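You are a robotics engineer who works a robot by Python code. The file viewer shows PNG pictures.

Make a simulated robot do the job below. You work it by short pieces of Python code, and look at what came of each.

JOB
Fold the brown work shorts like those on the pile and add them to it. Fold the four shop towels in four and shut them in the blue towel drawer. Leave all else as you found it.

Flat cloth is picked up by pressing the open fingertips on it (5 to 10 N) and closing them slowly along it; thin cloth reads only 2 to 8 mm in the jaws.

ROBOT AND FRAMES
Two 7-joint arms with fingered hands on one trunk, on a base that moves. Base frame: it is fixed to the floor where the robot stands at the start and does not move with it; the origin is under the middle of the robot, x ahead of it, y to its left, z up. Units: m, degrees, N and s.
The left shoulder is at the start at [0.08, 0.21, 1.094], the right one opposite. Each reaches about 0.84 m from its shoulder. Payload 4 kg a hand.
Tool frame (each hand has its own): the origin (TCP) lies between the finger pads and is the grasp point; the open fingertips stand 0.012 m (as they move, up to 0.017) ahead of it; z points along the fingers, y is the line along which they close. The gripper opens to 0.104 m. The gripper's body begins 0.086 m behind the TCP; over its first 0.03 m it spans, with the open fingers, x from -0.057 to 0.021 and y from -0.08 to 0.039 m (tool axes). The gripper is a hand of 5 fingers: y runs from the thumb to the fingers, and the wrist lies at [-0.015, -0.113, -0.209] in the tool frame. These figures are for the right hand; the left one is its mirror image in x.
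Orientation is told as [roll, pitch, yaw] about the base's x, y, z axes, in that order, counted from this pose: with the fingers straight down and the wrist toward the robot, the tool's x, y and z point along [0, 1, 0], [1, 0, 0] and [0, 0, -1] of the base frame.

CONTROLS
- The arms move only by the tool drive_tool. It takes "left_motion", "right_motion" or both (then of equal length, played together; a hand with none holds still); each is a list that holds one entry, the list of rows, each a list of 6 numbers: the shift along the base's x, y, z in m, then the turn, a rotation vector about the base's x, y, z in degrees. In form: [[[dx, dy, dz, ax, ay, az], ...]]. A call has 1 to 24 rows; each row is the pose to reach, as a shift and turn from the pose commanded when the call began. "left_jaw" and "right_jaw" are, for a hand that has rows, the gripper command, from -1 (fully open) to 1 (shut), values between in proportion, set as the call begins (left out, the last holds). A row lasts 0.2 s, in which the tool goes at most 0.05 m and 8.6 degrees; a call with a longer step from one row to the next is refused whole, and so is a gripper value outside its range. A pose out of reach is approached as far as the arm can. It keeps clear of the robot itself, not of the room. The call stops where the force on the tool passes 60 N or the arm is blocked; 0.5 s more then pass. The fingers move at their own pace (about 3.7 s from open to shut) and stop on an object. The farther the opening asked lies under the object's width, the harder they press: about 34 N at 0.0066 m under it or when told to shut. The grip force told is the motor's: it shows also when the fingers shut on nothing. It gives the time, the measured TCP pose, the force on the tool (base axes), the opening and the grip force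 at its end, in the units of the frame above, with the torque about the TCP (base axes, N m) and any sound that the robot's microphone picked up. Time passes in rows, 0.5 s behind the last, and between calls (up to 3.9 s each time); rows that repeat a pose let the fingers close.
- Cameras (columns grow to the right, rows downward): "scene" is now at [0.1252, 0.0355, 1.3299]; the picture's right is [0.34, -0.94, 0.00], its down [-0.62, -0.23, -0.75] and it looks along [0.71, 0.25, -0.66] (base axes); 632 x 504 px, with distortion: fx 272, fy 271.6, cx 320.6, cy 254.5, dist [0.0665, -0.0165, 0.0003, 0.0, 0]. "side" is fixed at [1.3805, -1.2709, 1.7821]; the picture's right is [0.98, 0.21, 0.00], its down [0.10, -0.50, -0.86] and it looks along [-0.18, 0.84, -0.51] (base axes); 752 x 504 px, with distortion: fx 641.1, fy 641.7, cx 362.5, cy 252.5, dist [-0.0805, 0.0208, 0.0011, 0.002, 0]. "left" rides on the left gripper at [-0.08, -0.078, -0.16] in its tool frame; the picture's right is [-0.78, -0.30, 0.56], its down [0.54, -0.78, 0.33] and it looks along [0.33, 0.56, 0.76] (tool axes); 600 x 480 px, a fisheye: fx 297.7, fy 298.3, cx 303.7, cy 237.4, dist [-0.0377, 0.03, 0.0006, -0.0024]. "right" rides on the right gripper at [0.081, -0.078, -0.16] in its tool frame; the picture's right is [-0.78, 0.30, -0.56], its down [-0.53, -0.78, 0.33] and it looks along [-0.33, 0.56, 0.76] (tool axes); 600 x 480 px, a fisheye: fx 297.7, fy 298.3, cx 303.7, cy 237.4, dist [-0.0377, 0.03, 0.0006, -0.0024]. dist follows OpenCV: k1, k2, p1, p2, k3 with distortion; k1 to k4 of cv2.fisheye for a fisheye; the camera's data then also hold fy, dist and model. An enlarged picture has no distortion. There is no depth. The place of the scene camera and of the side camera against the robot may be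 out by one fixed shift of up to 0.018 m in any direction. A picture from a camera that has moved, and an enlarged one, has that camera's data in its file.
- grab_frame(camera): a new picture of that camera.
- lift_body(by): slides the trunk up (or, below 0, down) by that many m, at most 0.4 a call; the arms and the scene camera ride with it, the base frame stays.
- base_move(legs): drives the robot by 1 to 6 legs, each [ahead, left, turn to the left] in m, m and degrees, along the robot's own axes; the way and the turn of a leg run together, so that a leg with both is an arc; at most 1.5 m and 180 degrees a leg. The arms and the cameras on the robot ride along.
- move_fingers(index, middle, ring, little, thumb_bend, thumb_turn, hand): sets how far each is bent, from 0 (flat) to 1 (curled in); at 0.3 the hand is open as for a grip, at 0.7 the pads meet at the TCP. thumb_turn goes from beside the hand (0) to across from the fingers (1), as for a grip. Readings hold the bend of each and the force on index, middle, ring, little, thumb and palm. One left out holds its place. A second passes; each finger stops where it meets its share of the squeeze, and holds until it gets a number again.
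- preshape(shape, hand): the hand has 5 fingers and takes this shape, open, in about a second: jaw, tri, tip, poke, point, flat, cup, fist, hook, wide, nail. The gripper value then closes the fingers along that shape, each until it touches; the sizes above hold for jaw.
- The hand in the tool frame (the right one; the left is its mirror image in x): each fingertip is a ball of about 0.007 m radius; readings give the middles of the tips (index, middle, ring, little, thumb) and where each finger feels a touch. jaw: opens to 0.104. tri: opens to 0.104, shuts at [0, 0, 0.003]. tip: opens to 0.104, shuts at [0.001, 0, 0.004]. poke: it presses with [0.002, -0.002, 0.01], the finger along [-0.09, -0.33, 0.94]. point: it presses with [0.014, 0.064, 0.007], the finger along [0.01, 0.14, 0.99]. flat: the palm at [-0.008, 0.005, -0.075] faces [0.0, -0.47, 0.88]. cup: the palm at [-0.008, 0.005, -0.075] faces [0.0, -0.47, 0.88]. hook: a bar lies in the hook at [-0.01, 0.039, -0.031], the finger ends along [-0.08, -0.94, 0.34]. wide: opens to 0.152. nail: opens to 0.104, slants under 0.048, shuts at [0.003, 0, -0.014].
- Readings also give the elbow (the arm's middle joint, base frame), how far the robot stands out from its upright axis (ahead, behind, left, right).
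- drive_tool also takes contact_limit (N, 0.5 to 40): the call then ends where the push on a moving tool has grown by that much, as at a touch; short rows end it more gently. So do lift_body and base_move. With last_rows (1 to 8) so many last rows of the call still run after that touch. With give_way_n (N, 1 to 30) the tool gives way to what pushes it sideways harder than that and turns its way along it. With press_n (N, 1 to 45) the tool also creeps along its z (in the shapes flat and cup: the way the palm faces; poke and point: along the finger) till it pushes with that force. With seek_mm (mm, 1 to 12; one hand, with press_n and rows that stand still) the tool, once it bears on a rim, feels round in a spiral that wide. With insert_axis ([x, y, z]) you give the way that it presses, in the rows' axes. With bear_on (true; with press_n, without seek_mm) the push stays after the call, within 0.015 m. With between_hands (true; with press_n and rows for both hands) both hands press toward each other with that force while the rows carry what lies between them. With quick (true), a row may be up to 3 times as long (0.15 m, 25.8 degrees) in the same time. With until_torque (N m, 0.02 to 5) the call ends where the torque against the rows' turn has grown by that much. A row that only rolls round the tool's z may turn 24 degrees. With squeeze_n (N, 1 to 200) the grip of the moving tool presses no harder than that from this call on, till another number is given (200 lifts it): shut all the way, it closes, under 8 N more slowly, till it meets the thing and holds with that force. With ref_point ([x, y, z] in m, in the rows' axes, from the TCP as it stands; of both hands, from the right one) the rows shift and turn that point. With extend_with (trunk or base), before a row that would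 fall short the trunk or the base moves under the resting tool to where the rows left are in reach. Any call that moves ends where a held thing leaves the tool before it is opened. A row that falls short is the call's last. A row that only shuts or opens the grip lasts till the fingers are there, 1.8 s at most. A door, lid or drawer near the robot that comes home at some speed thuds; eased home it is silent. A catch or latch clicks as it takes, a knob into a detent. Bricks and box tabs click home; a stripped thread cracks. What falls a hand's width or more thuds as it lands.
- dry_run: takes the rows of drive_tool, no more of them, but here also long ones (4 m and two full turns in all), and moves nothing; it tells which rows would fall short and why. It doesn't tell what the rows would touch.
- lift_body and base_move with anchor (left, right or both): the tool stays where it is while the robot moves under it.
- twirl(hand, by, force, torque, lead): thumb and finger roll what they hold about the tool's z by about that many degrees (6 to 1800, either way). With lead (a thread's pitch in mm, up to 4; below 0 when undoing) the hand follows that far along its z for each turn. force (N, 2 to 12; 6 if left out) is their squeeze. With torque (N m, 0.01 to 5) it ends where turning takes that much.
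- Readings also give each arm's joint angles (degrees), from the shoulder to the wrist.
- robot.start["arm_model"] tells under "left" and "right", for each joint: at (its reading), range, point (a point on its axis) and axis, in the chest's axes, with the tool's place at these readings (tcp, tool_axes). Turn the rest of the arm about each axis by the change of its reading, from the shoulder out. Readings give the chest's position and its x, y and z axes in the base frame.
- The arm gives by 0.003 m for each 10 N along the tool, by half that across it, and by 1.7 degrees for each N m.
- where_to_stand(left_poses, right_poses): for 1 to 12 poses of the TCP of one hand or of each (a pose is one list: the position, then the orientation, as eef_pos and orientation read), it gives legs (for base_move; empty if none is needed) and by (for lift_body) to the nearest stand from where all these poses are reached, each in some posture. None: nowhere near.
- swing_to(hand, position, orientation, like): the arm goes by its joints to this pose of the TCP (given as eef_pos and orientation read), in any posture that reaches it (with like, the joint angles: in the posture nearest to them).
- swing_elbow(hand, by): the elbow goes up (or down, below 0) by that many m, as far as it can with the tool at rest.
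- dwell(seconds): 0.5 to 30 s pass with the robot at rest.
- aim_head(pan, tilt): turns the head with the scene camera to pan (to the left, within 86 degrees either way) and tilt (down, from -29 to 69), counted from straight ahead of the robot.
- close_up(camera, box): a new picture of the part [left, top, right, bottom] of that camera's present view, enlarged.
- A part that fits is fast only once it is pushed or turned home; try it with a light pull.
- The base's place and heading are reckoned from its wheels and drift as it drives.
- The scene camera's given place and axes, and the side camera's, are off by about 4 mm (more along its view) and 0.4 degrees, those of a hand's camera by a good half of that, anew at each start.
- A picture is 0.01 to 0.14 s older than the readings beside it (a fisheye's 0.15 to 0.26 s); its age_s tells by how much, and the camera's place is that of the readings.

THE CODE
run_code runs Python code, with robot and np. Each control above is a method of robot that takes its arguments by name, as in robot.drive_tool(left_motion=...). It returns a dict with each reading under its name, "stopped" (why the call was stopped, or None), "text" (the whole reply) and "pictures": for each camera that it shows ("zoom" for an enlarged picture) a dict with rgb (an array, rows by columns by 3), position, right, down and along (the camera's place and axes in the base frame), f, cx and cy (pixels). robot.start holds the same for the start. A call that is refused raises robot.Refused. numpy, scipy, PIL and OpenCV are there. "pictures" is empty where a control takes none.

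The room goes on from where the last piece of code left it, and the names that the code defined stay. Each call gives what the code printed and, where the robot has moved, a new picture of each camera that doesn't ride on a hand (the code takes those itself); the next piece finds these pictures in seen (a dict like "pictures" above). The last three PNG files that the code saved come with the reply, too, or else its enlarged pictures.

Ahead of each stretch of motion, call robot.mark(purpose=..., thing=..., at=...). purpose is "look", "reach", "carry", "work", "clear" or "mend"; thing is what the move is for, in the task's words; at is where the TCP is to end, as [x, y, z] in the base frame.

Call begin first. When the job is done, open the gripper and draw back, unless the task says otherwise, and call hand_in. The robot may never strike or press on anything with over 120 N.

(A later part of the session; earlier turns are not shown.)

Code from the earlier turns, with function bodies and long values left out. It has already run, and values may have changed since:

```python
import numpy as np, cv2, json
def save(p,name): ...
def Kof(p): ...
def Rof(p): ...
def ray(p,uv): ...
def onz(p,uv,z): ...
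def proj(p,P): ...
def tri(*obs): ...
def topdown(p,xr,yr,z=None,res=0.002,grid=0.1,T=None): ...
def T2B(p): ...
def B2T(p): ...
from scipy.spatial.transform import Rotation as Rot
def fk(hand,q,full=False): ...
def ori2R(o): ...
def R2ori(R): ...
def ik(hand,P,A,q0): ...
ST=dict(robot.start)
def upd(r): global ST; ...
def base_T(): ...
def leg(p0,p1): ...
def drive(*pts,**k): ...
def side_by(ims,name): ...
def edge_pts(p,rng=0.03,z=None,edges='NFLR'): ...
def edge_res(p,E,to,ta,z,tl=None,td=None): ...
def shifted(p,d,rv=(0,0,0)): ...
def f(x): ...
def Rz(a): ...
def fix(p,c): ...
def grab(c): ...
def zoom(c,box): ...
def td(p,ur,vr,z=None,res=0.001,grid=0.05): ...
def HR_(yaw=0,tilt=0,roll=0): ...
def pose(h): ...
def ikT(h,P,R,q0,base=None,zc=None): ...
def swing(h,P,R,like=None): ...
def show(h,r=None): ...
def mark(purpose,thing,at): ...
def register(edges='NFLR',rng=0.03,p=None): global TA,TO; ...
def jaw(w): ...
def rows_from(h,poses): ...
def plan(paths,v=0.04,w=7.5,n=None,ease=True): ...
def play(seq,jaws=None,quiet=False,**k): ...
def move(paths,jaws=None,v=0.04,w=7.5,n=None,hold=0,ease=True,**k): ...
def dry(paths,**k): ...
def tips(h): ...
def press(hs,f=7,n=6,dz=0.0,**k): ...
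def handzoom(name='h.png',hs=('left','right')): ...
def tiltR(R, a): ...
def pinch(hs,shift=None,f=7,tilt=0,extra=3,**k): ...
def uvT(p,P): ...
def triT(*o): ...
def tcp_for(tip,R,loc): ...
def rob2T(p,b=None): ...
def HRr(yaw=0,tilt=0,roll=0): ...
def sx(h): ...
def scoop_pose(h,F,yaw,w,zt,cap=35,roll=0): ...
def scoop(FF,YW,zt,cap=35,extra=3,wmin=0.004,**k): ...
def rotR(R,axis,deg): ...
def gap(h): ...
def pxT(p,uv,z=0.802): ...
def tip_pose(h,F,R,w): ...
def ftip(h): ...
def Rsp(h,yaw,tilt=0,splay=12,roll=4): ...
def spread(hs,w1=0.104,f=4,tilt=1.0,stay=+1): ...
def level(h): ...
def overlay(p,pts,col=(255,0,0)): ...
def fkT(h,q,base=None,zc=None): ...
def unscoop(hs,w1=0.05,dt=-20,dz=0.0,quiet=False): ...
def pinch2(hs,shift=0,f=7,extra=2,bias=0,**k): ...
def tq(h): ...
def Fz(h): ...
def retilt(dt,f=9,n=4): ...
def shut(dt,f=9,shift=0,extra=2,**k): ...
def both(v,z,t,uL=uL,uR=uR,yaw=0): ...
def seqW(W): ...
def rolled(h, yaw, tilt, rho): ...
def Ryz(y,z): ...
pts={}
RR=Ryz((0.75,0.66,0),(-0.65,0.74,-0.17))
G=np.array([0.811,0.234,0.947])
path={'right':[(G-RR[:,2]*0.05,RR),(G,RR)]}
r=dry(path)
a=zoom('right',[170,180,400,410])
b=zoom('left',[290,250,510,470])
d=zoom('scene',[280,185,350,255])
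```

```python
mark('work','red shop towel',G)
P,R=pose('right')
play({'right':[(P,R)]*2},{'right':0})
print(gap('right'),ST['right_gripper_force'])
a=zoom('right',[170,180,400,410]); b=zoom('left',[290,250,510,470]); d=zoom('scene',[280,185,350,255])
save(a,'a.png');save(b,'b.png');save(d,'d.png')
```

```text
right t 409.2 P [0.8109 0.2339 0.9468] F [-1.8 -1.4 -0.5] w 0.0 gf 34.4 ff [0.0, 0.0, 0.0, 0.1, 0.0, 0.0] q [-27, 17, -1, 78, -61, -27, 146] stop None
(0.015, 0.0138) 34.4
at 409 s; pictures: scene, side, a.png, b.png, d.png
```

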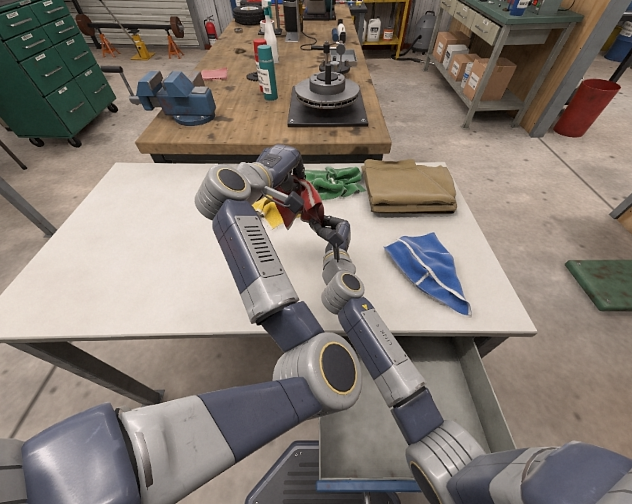

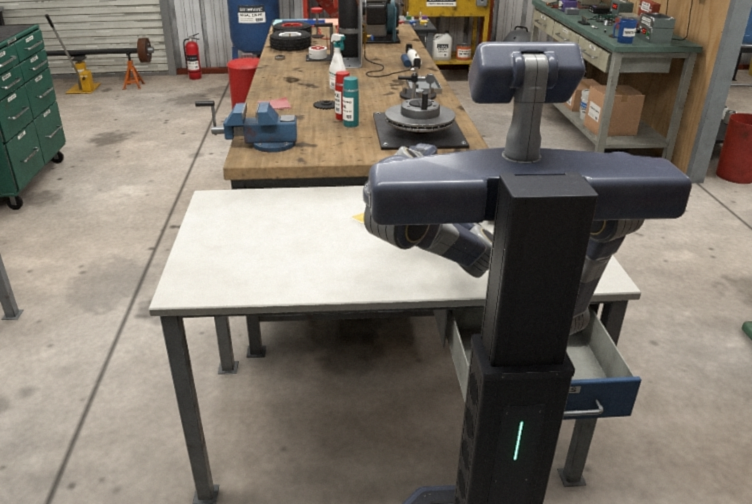

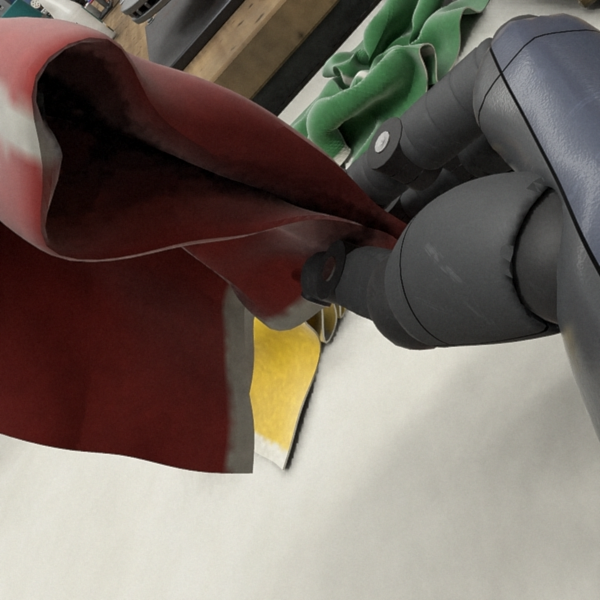

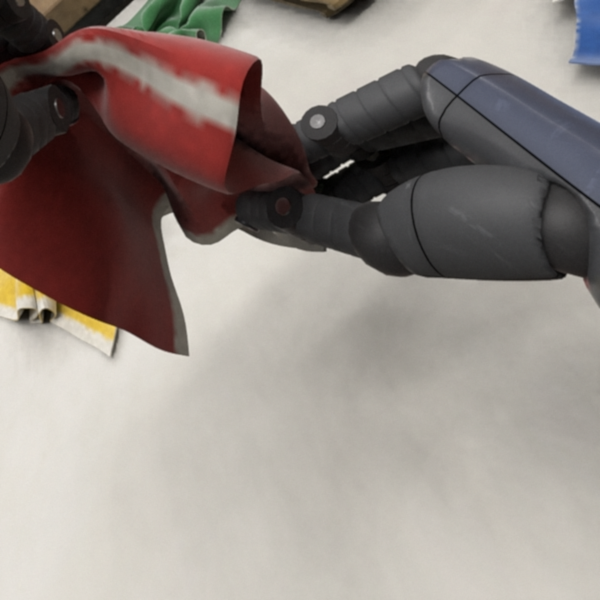

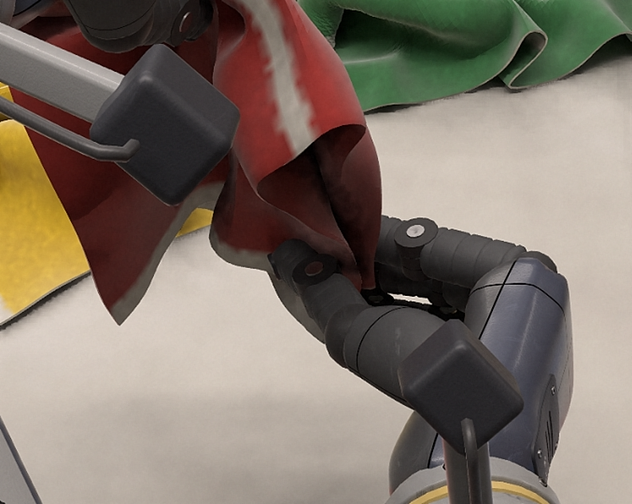

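```python
PL,RL=pose('left');PR,RR=pose('right')
pathL=[(PL+[-0.012,-0.01,0.02],RL),(PL+[-0.06,-0.05,0.06],HR_(-35,25)),((0.69,0.10,1.10),HR_(-55,10)),((0.70,0.02,1.06),HR_(-75,5))]
pathR=[(PR+[0.003,0,0.0],RR),((0.85,0.22,1.01),rolled('right',-20,3,62)),((0.88,0.19,1.06),rolled('right',30,0,35)),((0.89,0.15,1.07),rolled('right',82,0,20))]
r=dry({'left':pathL,'right':pathR})
qL=[-20,48,27,48,18,-88,-83]
for u,z,t in [(1.19,0.775,0),(1.10,0.68,10),(1.01,0.645,15),(0.87,0.775,0),(1.03,0.645,-15)]:
  for base in [(0.823,-0.402,90),(1.02,-0.45,90)]:
    print(u,z,base[0],'L',ikT('left',(u,-0.2,z),HR_(-90,t),qL,base=base),'R',ikT('right',(u,-0.08,z),HR_(90,-t),qL,base=base))
print(ST['chest position'],ST['trunk travel left (down, up)'])
```

```text
every row is in reach
left fingertips at the last pose, as now bent (base frame): [[1.221, 0.147, 1.056], [1.212, 0.162, 1.055], [1.2, 0.175, 1.059], [1.219, 0.203, 1.075], [1.204, 0.145, 1.057]]
right fingertips at the last pose, as now bent (base frame): [[1.354, 0.322, 1.068], [1.352, 0.342, 1.061], [1.355, 0.357, 1.06], [1.35, 0.375, 1.067], [1.368, 0.331, 1.066]]
1.19 0.775 0.823 L (array([-81.,  42.,  17.,  47.,   5., -53., -27.]), np.float64(0.0), np.float64(0.0), array([ 0.8 , -0.3 ,  0.98])) R (array([  81.,   25.,  -50.,   79.,   53., -113., -113.]), np.float64(0.0), np.float64(0.0), array([ 1.15, -0.32,  0.94]))
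1.19 0.775 1.02 L (array([-57.,  10.,   3.,  90.,  22., -69., -38.]), np.float64(0.0), np.float64(0.0), array([ 0.84, -0.36,  0.92])) R (array([ -16.,    9.,   33.,   91.,   32., -108.,  -99.]), np.float64(0.0), np.float64(0.0), array([ 1.21, -0.34,  0.92]))
1.1 0.68 0.823 L (array([-74.,  17.,  10.,  58.,  29., -35., -44.]), np.float64(0.0), np.float64(0.0), array([ 0.68, -0.31,  0.92])) R (array([  -7.,    3.,   38.,   82.,   21.,  -98., -120.]), np.float64(0.0), np.float64(0.0), array([ 1.02, -0.32,  0.91]))
1.1 0.68 1.02 L (array([-36.,  -8.,  -1.,  84.,  47., -54., -74.]), np.float64(0.0), np.float64(0.0), array([ 0.77, -0.42,  0.92])) R (array([-29.,   6.,  21.,  79.,  25., -81., -85.]), np.float64(0.0), np.float64(0.0), array([ 1.22, -0.36,  0.91]))
1.01 0.645 0.823 L (array([-54.,   1.,  -5.,  66.,  53., -30., -69.]), np.float64(0.0), np.float64(0.0), array([ 0.6 , -0.33,  0.91])) R (array([-20.,  -4.,  25.,  82.,  24., -81., -99.]), np.float64(0.0), np.float64(0.0), array([ 1.04, -0.36,  0.92]))
1.01 0.645 1.02 L (array([ -20.,  -14.,    7.,   78.,   60.,  -65., -103.]), np.float64(0.0), np.float64(0.0), array([ 0.78, -0.46,  0.93])) R (array([-41.,  14.,  17.,  65.,  17., -70., -71.]), np.float64(0.0), np.float64(0.0), array([ 1.19, -0.33,  0.92]))
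0.87 0.775 0.823 L (array([-37., -15.,  -7., 112.,  26., -71., -50.]), np.float64(0.0), np.float64(0.0), array([ 0.55, -0.4 ,  0.93])) R (array([-29.,  -2.,  17., 101.,  37., -91., -75.]), np.float64(0.0), np.float64(0.0), array([ 1.04, -0.35,  0.91]))
0.87 0.775 1.02 L (array([-13., -18.,  23., 112.,  44., -99., -93.]), np.float64(0.0), np.float64(0.0), array([ 0.79, -0.48,  0.93])) R (array([-51.,  24.,  18.,  73.,  24., -76., -58.]), np.float64(0.0), np.float64(0.0), array([ 1.15, -0.31,  0.93]))
1.03 0.645 0.823 L (array([-74.,  21.,   8.,  55.,   7., -56., -27.]), np.float64(0.0), np.float64(0.0), array([ 0.7 , -0.3 ,  0.93])) R (array([  -1.,    9.,   42.,   60.,   33., -102., -131.]), np.float64(0.0), np.float64(0.0), array([ 1.02, -0.29,  0.92]))
1.03 0.645 1.02 L (array([-41.,  -6.,  -1.,  84.,  18., -64., -55.]), np.float64(0.0), np.float64(0.0), array([ 0.78, -0.41,  0.92])) R (array([ -30.,    9.,   29.,   59.,   50.,  -74., -107.]), np.float64(0.0), np.float64(0.0), array([ 1.21, -0.35,  0.92]))
[1.4543, -0.214, 1.2143] [-0.589, 0.251]
at 409 s; pictures: scene, side
```

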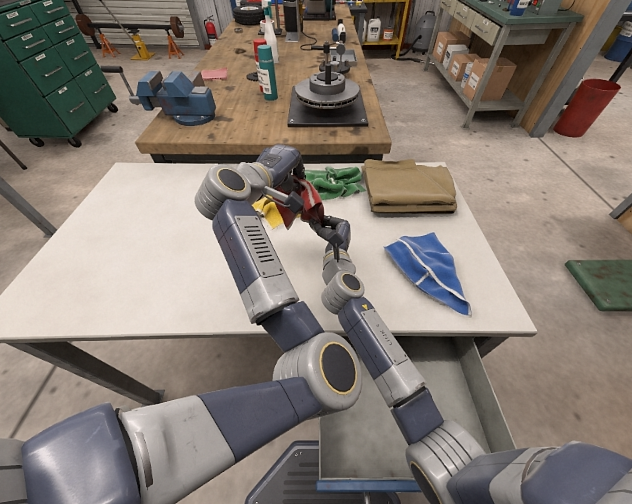

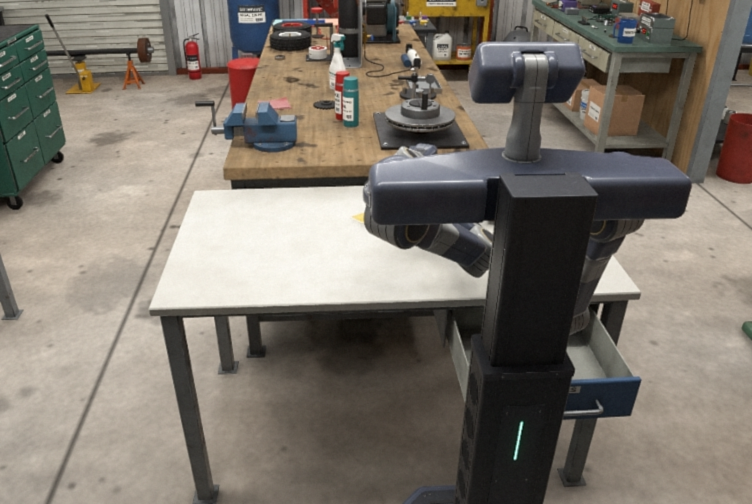

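```python
mark('mend','red shop towel',(0.89,0.15,1.07))
play({'left':[(PL,RL)]*5},{'left':0.06},quiet=True)
move({'left':pathL,'right':pathR},v=0.035,w=8)
print(gap('right'))
save(grab('right'),'r.png'); save(grab('left'),'l.png')
save(zoom('scene',[270,150,430,290]),'z.png')
```

```text
left t 419.2 P [0.699  0.0201 1.0605] F [ 0.6  1.4 -0.8] w 0.0606 gf 0.1 ff [0.1, 0.0, 0.0, 0.1, 0.0, 0.1] q [47, 60, -50, 107, 87, -96, -26] stop None
right t 419.2 P [0.8897 0.1506 1.0699] F [ 0.2  0.7 -2.4] w 0.0 gf 34.4 ff [0.1, 0.0, 0.0, 0.0, 0.0, 0.0] q [10, 78, -36, 43, 82, -108, -45] stop None
(0.0152, 0.0123)
at 421 s; pictures: scene, side, r.png, l.png, z.png
```

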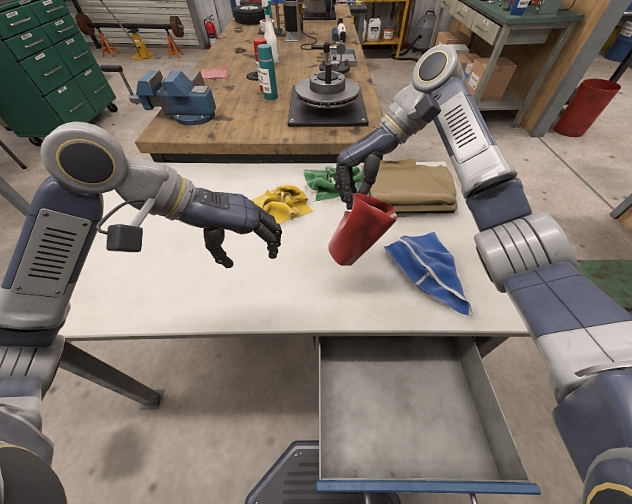

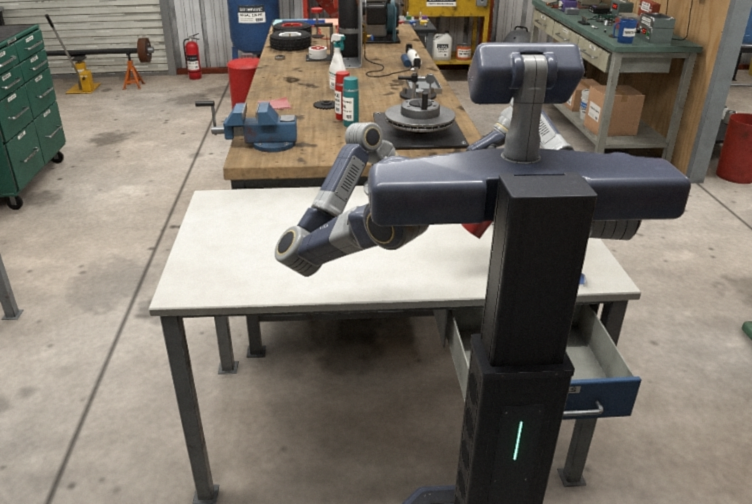

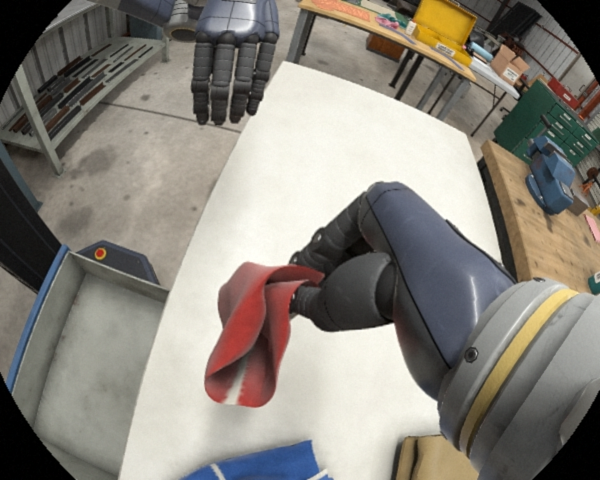

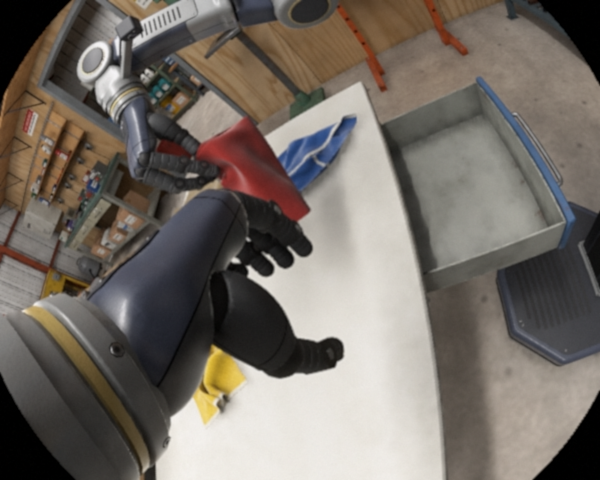

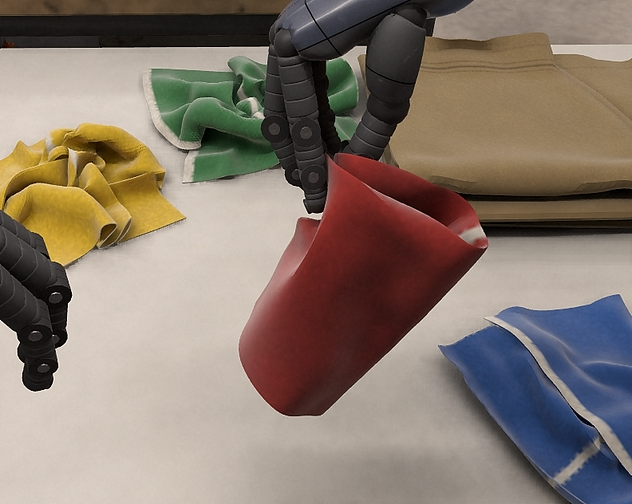

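```python
a=zoom('right',[170,240,350,420]); b=zoom('left',[170,90,330,250]); d=zoom('scene',[320,185,410,275])
save(a,'a.png');save(b,'b.png');save(d,'d.png')
```

```text
at 421 s; pictures: a.png, b.png, d.png
```

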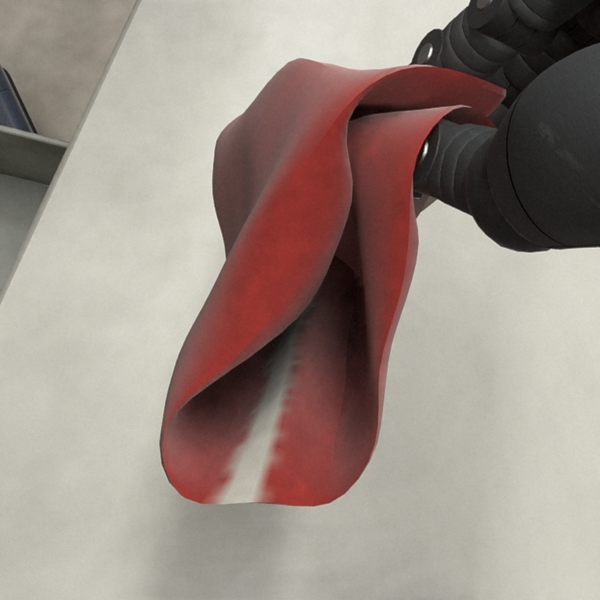

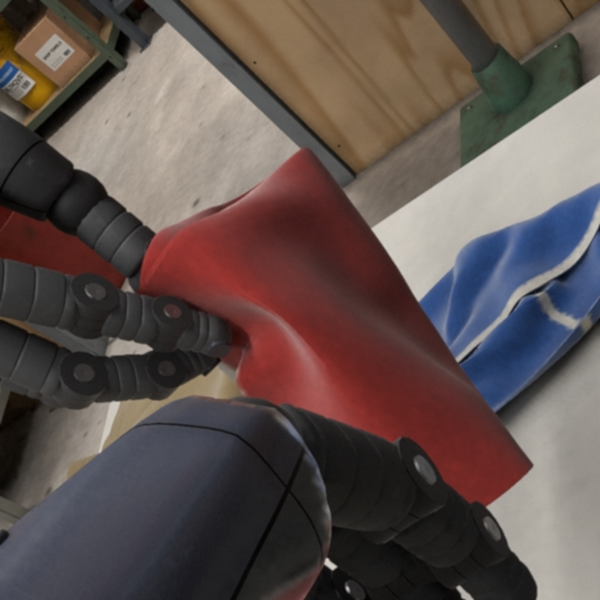

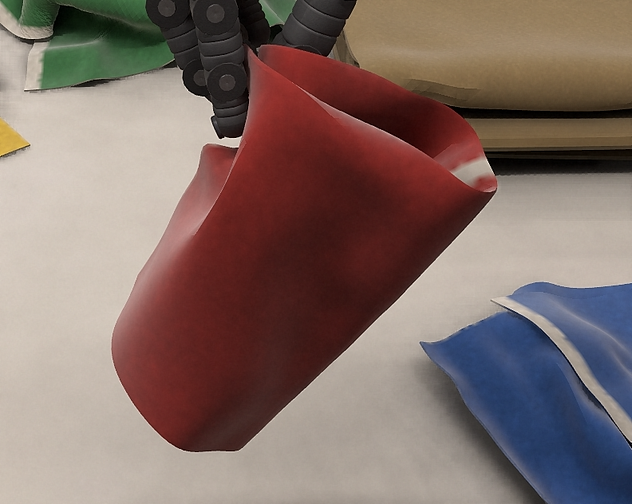

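```python
pts={}
for nm,o in dict(stripe=[(a,(238,502)),(d,(489,166))],near=[(a,(168,478)),(b,(305,148)),(d,(492,191))],far=[(a,(368,470)),(d,(468,122))],bottom=[(b,(533,465)),(d,(240,449))],
    mid=[(a,(325,270)),(d,(325,105))]).items():
    x,e=triT(*o);pts[nm]=x;print(nm,np.round(x,4),e)
print(np.round(tips('right'),3))
```

```text
stripe [0.9716 0.1269 1.0643] [0.0013 0.0013]
near [0.9701 0.1141 1.0607] [0.0015 0.0022 0.0031]
far [0.9647 0.1489 1.0671] [0.0041 0.0041]
bottom [0.8955 0.1127 0.9123] [0.0036 0.0036]
mid [0.921  0.1346 1.0814] [0.0083 0.0083]
[[0.881 0.143 1.067]
 [0.887 0.161 1.061]
 [0.894 0.177 1.061]
 [0.894 0.195 1.067]
 [0.898 0.148 1.067]]
at 421 s; pictures: none, as the robot has not moved
```

```python
RR=rolled('right',-35,0,15); PRn=np.array([0.88,0.20,1.05])
RLg=Ryz((-0.728,0.685,0),(0.644,0.684,-0.36))
GL=PRn+[-0.05,-0.053,-0.022]
pre=GL-RLg[:,2]*0.075
pathR=[((0.89,0.17,1.06),rolled('right',25,0,17)),(PRn,RR)]
pathL=[((0.72,0.03,1.06),HR_(-15,12,0)@Rot.from_euler('y',0,degrees=True).as_matrix()),(pre,RLg)]
pathL[0]=((0.72,0.03,1.06),rolled('left',-15,5,30))
r=dry({'left':pathL,'right':pathR})
if 'every row is in reach' in r['text']:
    mark('reach','red shop towel',pre)
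    move({'left':pathL,'right':pathR},{'left':0.062},v=0.035,w=8)
a=zoom('right',[150,230,390,470]); b=zoom('left',[200,130,440,370]); d=zoom('scene',[300,165,410,275])
save(a,'a.png');save(b,'b.png');save(d,'d.png')
```

```text
every row is in reach
left fingertips at the last pose, as now bent (base frame): [[1.242, 0.27, 1.058], [1.239, 0.264, 1.043], [1.234, 0.256, 1.028], [1.225, 0.242, 1.018], [1.308, 0.234, 1.053]]
right fingertips at the last pose, as now bent (base frame): [[1.33, 0.385, 1.047], [1.347, 0.377, 1.042], [1.361, 0.367, 1.043], [1.378, 0.363, 1.051], [1.332, 0.368, 1.046]]
left t 425.2 P [0.783  0.0957 1.0546] F [ 0.4  2.4 -2. ] w 0.0627 gf 0.1 ff [0.0, 0.1, 0.0, 0.0, 0.1, 0.0] q [31, 9, -66, 125, -29, -65, 109] stop None
right t 425.2 P [0.8801 0.1995 1.0499] F [ 0.2  0.9 -2.1] w 0.0 gf 33.3 ff [0.0, 0.1, 0.1, 0.0, 0.0, 0.0] q [7, 65, -49, 83, 16, -105, 79] stop None
at 426 s; pictures: scene, side, a.png, b.png, d.png
```

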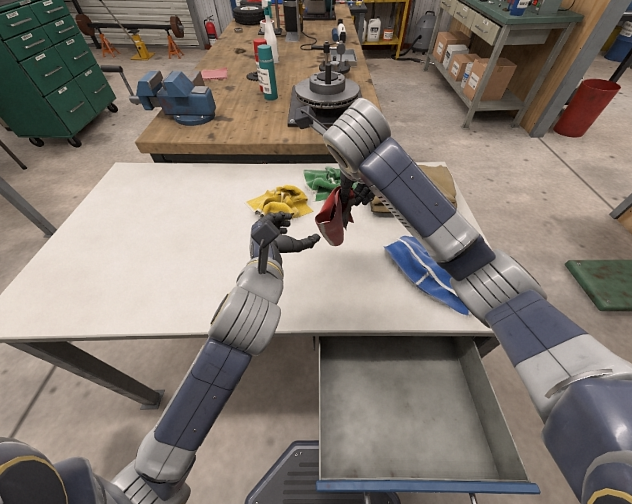

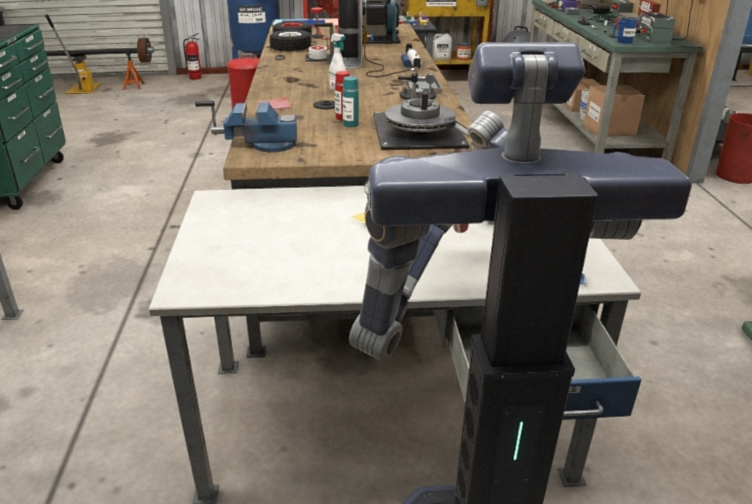

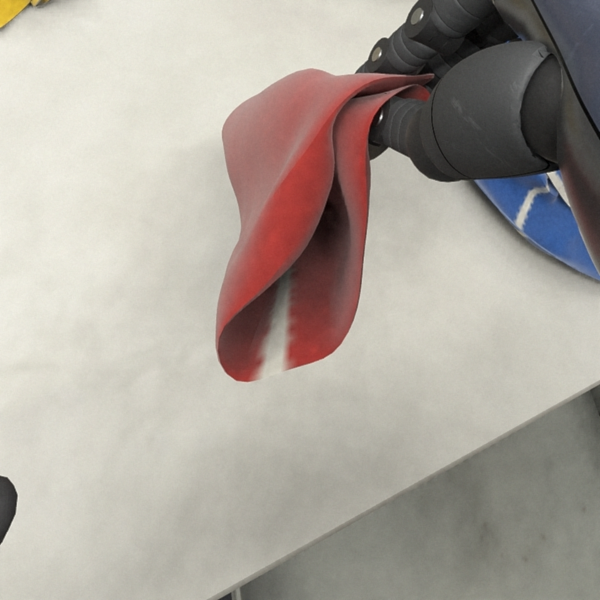

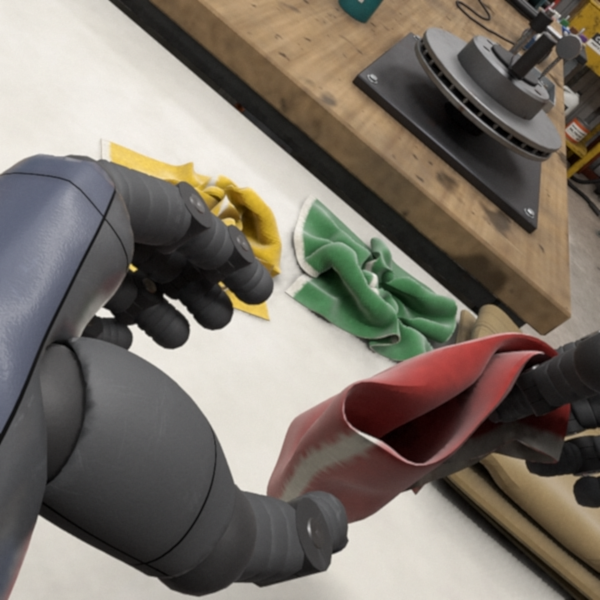

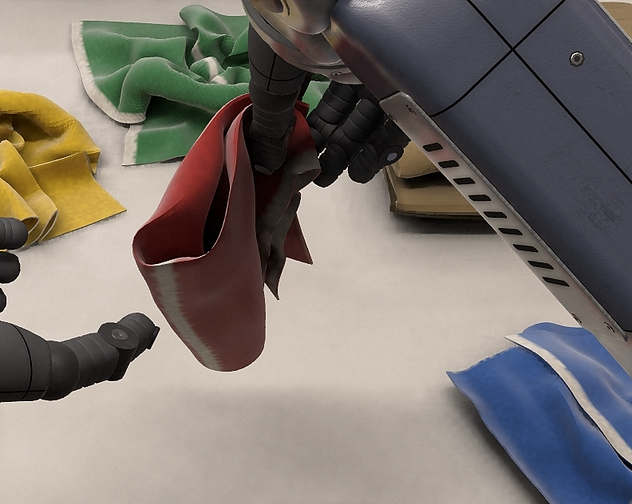

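```python
pts={}
for nm,o in dict(stripe=[(a,(272,376)),(b,(366,434)),(d,(156,265))],lft=[(a,(217,345)),(b,(346,400)),(d,(134,243))],rgt=[(a,(345,335)),(b,(425,463)),(d,(207,254))],bottom=[(b,(283,498)),(d,(213,368))]).items():
    x,e=triT(*o);pts[nm]=x;print(nm,np.round(x,4),e)
print(np.round(tips('right'),3))
```

```text
stripe [0.8252 0.1295 1.0388] [0.0011 0.0022 0.0027]
lft [0.8137 0.1421 1.0373] [0.0015 0.0046 0.0039]
rgt [0.8481 0.133  1.0428] [0.0011 0.0019 0.0023]
bottom [0.855  0.1947 0.9007] [0.0023 0.0023]
[[0.877 0.208 1.047]
 [0.891 0.198 1.041]
 [0.902 0.183 1.043]
 [0.918 0.175 1.051]
 [0.876 0.194 1.045]]
at 426 s; pictures: none, as the robot has not moved
```

```python
RLg=Ryz((-0.8,0.6,0),(0.56,0.747,-0.36))
GL=np.array([0.8345,0.148,1.022])
path={'left':[(GL-RLg[:,2]*0.04,RLg),(GL,RLg)]}
r=dry(path)
if 'every row is in reach' in r['text']:
    mark('reach','red shop towel',GL)
    r=move(path,v=0.025)
a=zoom('right',[150,230,390,470]); b=zoom('left',[200,170,440,410]); d=zoom('scene',[290,165,400,275])
save(a,'a.png');save(b,'b.png');save(d,'d.png')
```

```text
every row is in reach
left fingertips at the last pose, as now bent (base frame): [[1.273, 0.331, 1.026], [1.271, 0.326, 1.01], [1.266, 0.317, 0.996], [1.26, 0.302, 0.986], [1.344, 0.302, 1.021]]
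left t 427.3 P [0.834  0.1482 1.0219] F [ 0.9  2.  -2. ] w 0.0627 gf 0.2 ff [0.0, 0.0, 0.0, 0.1, 0.0, 0.0] q [12, 25, -63, 105, -38, -74, 134] stop None
at 428 s; pictures: scene, side, a.png, b.png, d.png
```

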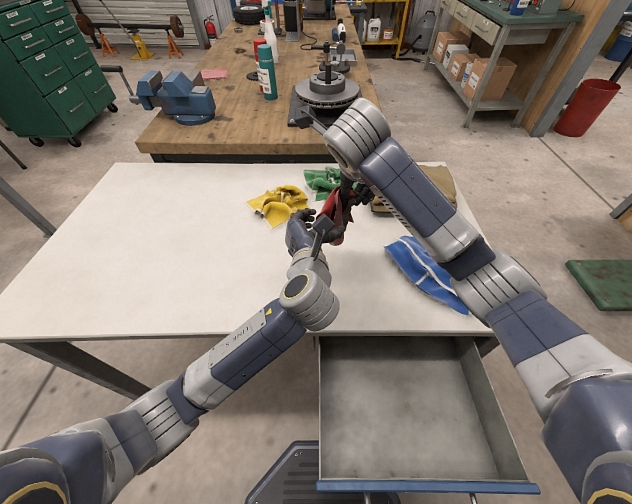

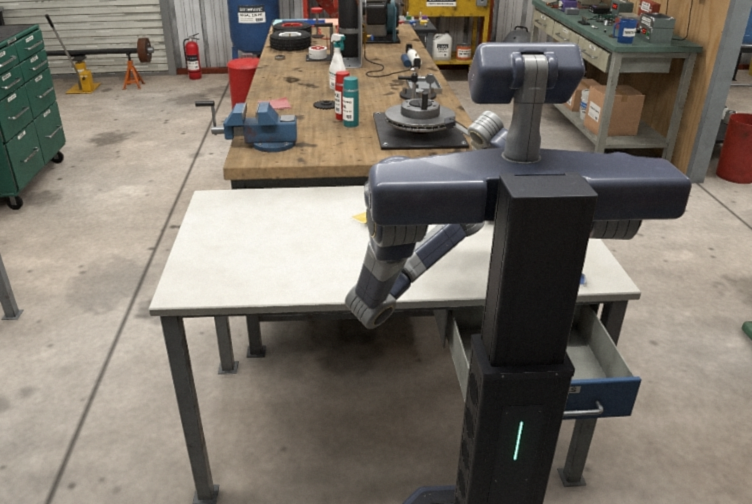

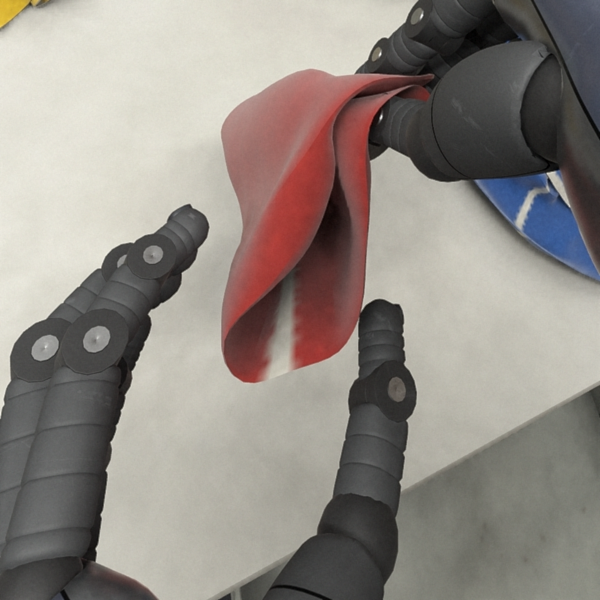

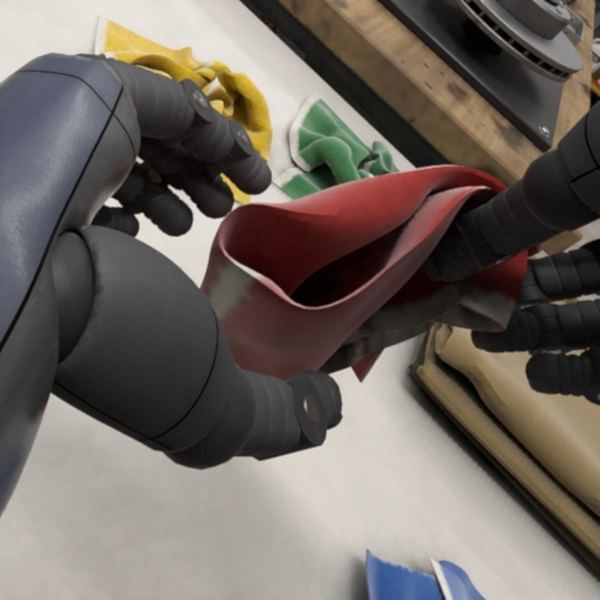

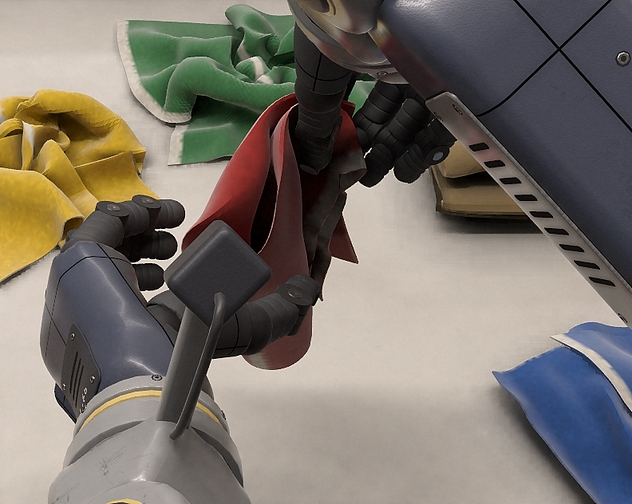

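```python
mark('work','red shop towel',GL)
P,R=pose('left')
play({'left':[(P,R)]*2},{'left':0}); print(gap('left'))
pathL=[((0.835,0.165,1.02),rolled('left',22,0,60)),((0.835,0.19,1.00),rolled('left',0,0,48))]
pathR=[((0.90,0.195,1.03),rolled('right',-17,0,14)),((0.922,0.19,1.005),rolled('right',0,0,14))]
r=dry({'left':pathL,'right':pathR})
if 'every row is in reach' in r['text']:
    move({'left':pathL,'right':pathR},v=0.02,w=6)
print(gap('left'),gap('right'))
save(grab('right'),'r.png'); save(grab('left'),'l.png')
save(zoom('scene',[290,170,400,290]),'z.png')
```

```text
left t 430.8 P [0.8341 0.1481 1.0218] F [ 0.9  1.9 -1.9] w 0.0 gf 33.4 ff [0.0, 0.0, 0.0, 0.1, 0.0, 0.0] q [12, 25, -63, 105, -38, -74, 134] stop None
(0.0123, 0.0112)
every row is in reach
left fingertips at the last pose, as now bent (base frame): [[1.302, 0.361, 1.002], [1.289, 0.354, 0.988], [1.277, 0.348, 0.979], [1.259, 0.343, 0.976], [1.3, 0.346, 0.998]]
right fingertips at the last pose, as now bent (base frame): [[1.369, 0.382, 1.002], [1.387, 0.386, 0.997], [1.404, 0.386, 0.999], [1.42, 0.393, 1.007], [1.38, 0.372, 1.001]]
left t 434.3 P [0.8356 0.1902 1.0003] F [-0.5  0.4  0.1] w 0.0 gf 34.2 ff [0.0, 0.0, 0.0, 0.0, 0.1, 0.1] q [34, 58, -72, 87, 57, -46, 60] stop None
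right t 434.3 P [0.9223 0.1895 1.005 ] F [-2.5 -0.4 -0.1] w 0.0 gf 33.7 ff [0.0, 0.1, 0.0, 0.0, 0.0, 0.0] q [25, 56, -49, 89, 35, -85, 39] stop None
(0.0141, 0.0094) (0.0117, 0.0113)
at 435 s; pictures: scene, side, r.png, l.png, z.png
```

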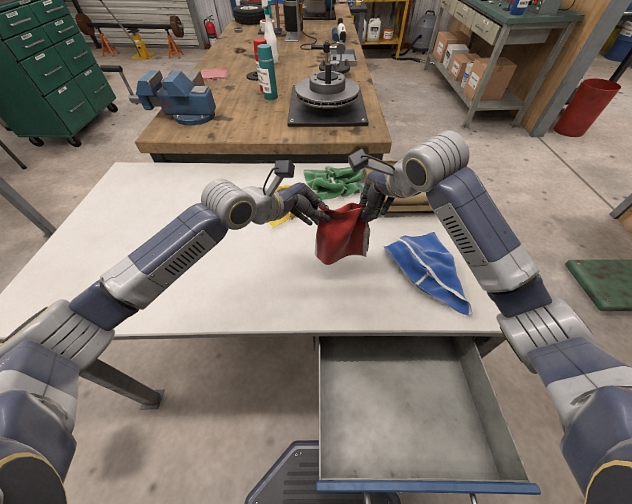

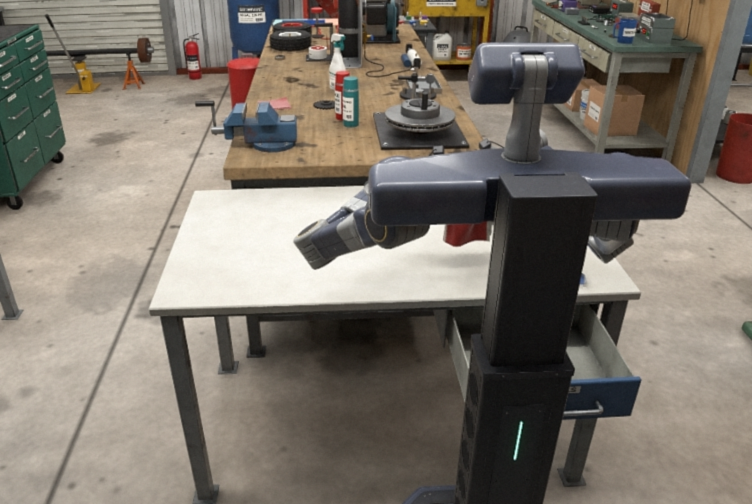

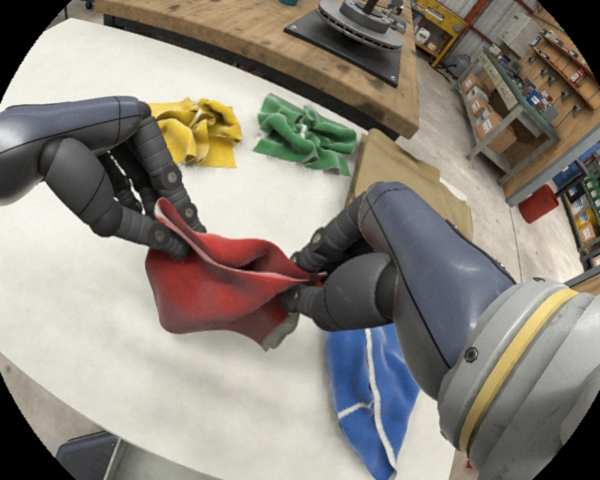

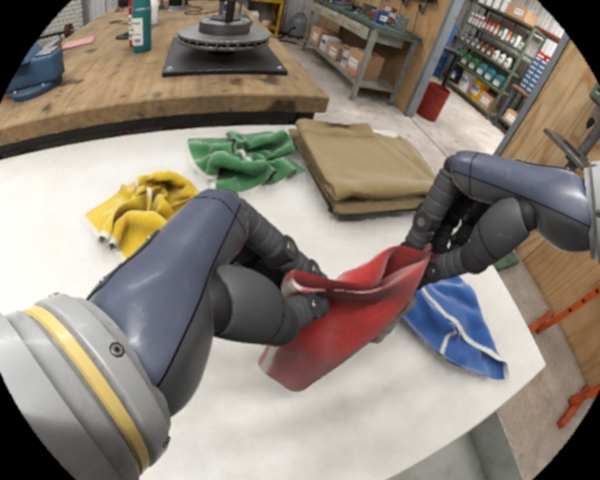

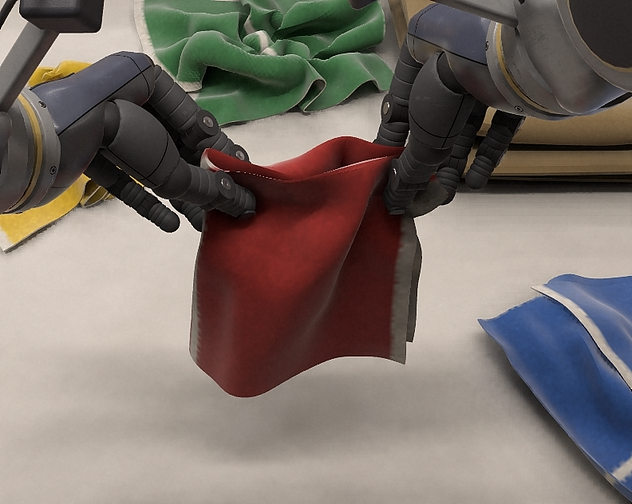

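```python
mark('carry','red shop towel',(1.07,-0.02,1.0))
qL=ST['left_joint angles'];qR=ST['right_joint angles']
for v_,z,t in [(-0.235,0.775,-8),(-0.075,0.655,-8)]:
    print('L',ikT('left',(1.02,v_,z),rolled('left',0,t,42),qL,base=(1.05,-0.62,90)),'R',ikT('right',(1.12,v_,z),rolled('right',0,t,10),qR,base=(1.05,-0.62,90)))
move({'left':[((0.829,0.19,1.0),rolled('left',0,0,44))],'right':[((0.928,0.19,1.0),rolled('right',0,0,12))]},v=0.02)
drive((1.05,-0.62,90))
register()
show('left');show('right')
save(zoom('scene',[290,170,400,290]),'z.png')
```

```text
L (array([ 32., -15., -30., 100.,  33., -59.,   3.]), np.float64(0.0), np.float64(0.0), array([ 0.88, -0.63,  0.93])) R (array([ 21.,  -8., -38., 107.,  -5., -70.,  21.]), np.float64(0.0), np.float64(0.0), array([ 1.25, -0.6 ,  0.92]))
L (array([ 23.,  30., -62.,  41.,  84., -25.,  -6.]), np.float64(0.0), np.float64(0.0), array([ 0.77, -0.42,  0.95])) R (array([ 17.,  31., -60.,  53.,  18., -42.,  39.]), np.float64(0.0), np.float64(0.0), array([ 1.32, -0.41,  0.95]))
left t 435.6 P [0.8293 0.1896 0.9996] F [ 0.6  1.  -0.7] w 0.0 gf 34.1 ff [0.0, 0.1, 0.0, 0.1, 0.1, 0.1] q [34, 60, -72, 88, 55, -50, 62] stop None
right t 435.6 P [0.9283 0.1911 0.9997] F [-3.8 -0.6 -0.4] w 0.0 gf 33.8 ff [0.1, 0.0, 0.0, 0.0, 0.0, 0.0] q [25, 56, -50, 89, 34, -85, 38] stop None
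base [[-0.216, -0.228, 0.333]] [ 1.0523 -0.6193 90.0671] None
reg [ 0.0031 -0.003 ] 0.17415994041945254 {'N': 40, 'F': 20, 'L': 23, 'R': 24} 0.001400587276615184
reg [-0.0001  0.0002] -0.018285064250278746 {'N': 38, 'F': 23, 'L': 24, 'R': 25} 0.0014808594693027644
left t 438.7 P [ 1.052  -0.0278  0.9996] F [0.4 0.1 0.2] w 0.0 gf 33.9 ff [0.0, 0.0, 0.0, 0.0, 0.0, 0.0] q [34, 60, -72, 88, 55, -50, 62] stop None
right t 438.7 P [ 1.1511 -0.0268  1.0001] F [-2.  -2.8 -0.5] w 0.0 gf 34.1 ff [0.0, 0.0, 0.0, 0.0, 0.0, 0.1] q [25, 56, -50, 89, 34, -85, 39] stop None
at 440 s; pictures: scene, side, z.png
```

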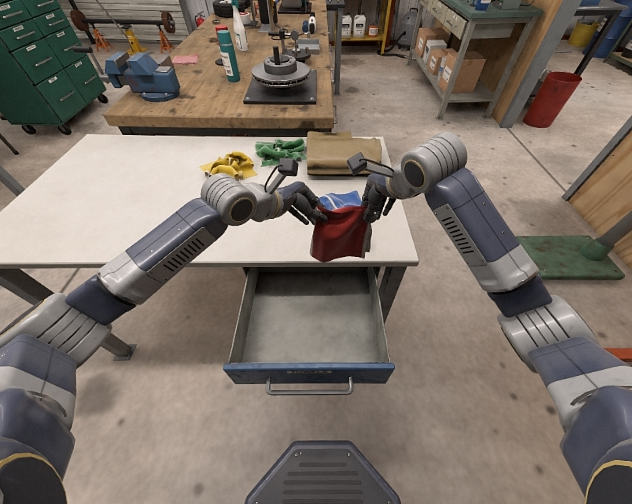

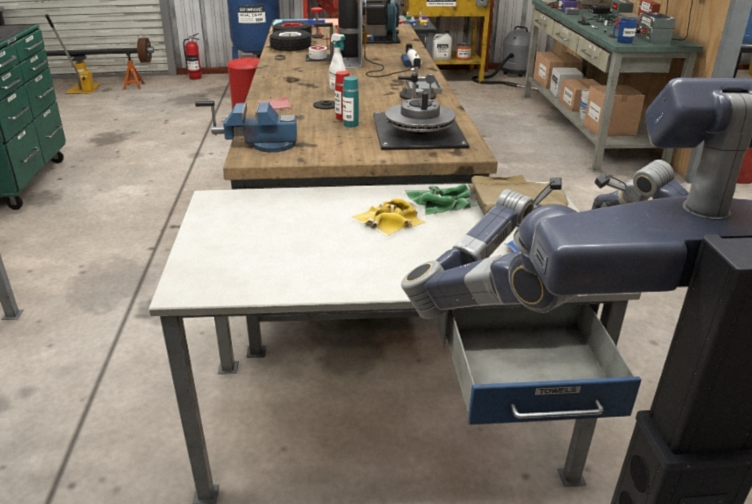

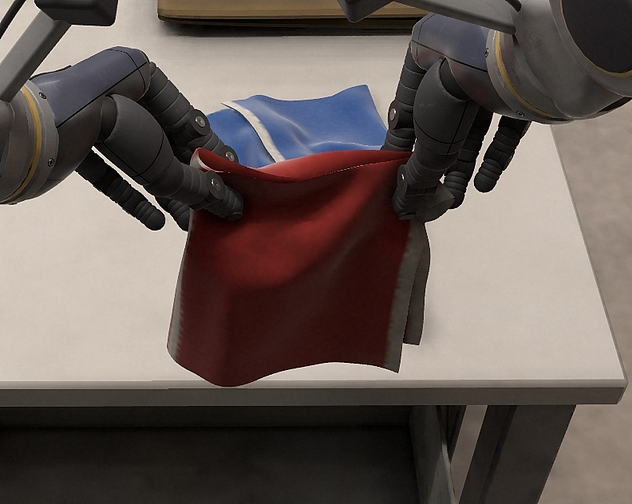

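```python
z=zoom('scene',[210,250,410,410])
td(z,(0.76,1.28),(-0.36,0.04),z=0.738,res=0.0008).save('td.png')
uL_,uR_=1.022,1.121
W=[(-0.17,0.90,0,44,12,0),(-0.232,0.80,-4,43,11,0),(-0.232,0.772,-6,43,11,0)]
W2=[(-0.195,0.748,-8,42,10,0),(-0.15,0.706,-10,40,10,0),(-0.11,0.670,-10,38,9,0.003),(-0.078,0.650,-9,36,9,0.008)]
def mk(W): return {'left':[((uL_,v_,z+dz),rolled('left',0,t,rl)) for v_,z,t,rl,rr,dz in W],'right':[((uR_,v_,z),rolled('right',0,t,rr)) for v_,z,t,rl,rr,dz in W]}
r=dry(mk(W+W2))
```

```text
every row is in reach
left fingertips at the last pose, as now bent (base frame): [[1.562, 0.16, 0.658], [1.547, 0.149, 0.648], [1.534, 0.142, 0.642], [1.515, 0.137, 0.643], [1.559, 0.145, 0.657]]
right fingertips at the last pose, as now bent (base frame): [[1.64, 0.183, 0.646], [1.658, 0.187, 0.642], [1.676, 0.187, 0.646], [1.691, 0.196, 0.655], [1.653, 0.173, 0.647]]
at 440 s; pictures: scene, side, td.png
```

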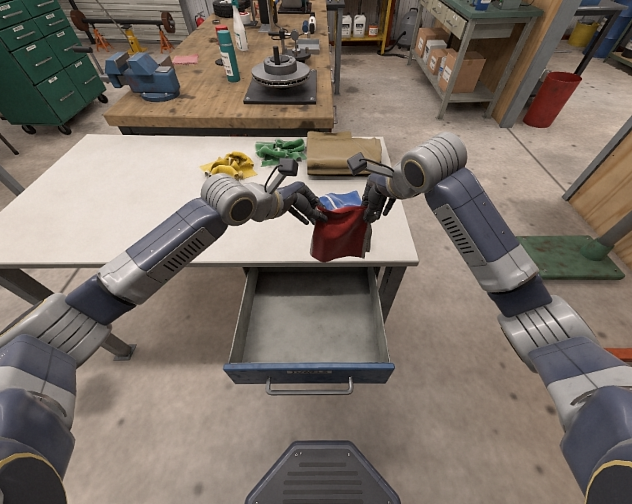

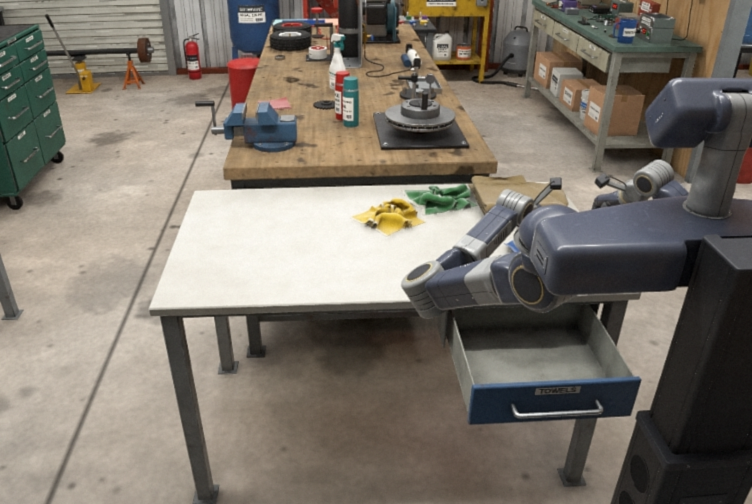

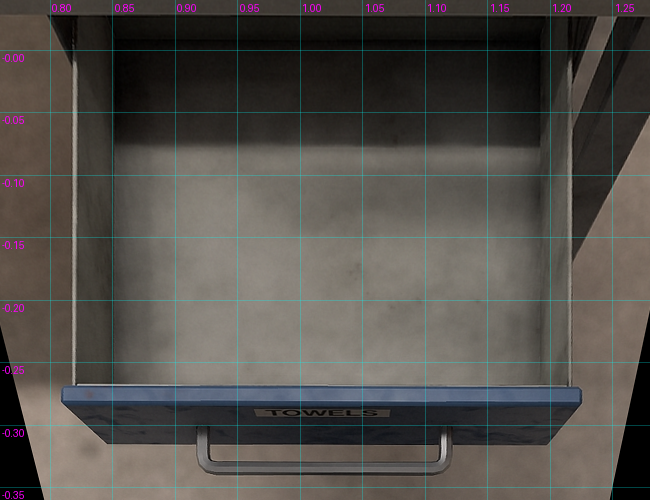

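```python
mark('carry','red shop towel',(1.07,-0.232,0.772))
move(mk(W),v=0.035)
save(grab('right'),'r.png'); save(grab('left'),'l.png')
print(B2T(np.array(ST['right_elbow'])),B2T(np.array(ST['left_elbow'])))
r=dry(mk(W2))
```

```text
left t 442.6 P [ 1.0216 -0.2327  0.7719] F [-0.2  0.4 -0.1] w 0.0 gf 33.8 ff [0.0, 0.0, 0.0, 0.0, 0.1, 0.0] q [87, 33, -130, 100, 29, -28, 57] stop None
right t 442.6 P [ 1.1204 -0.2326  0.7723] F [ 0.3 -1.5 -1.6] w 0.0 gf 34.2 ff [0.0, 0.0, 0.1, 0.0, 0.0, 0.0] q [52, -20, -58, 107, -8, -65, 5] stop None
[ 1.1799 -0.6217  0.934 ] [ 0.6612 -0.5459  0.969 ]
every row is in reach
left fingertips at the last pose, as now bent (base frame): [[1.562, 0.16, 0.658], [1.548, 0.15, 0.648], [1.534, 0.143, 0.642], [1.515, 0.138, 0.643], [1.559, 0.146, 0.658]]
right fingertips at the last pose, as now bent (base frame): [[1.641, 0.184, 0.645], [1.659, 0.187, 0.642], [1.676, 0.188, 0.646], [1.691, 0.196, 0.655], [1.653, 0.174, 0.647]]
at 443 s; pictures: scene, side, r.png, l.png
```

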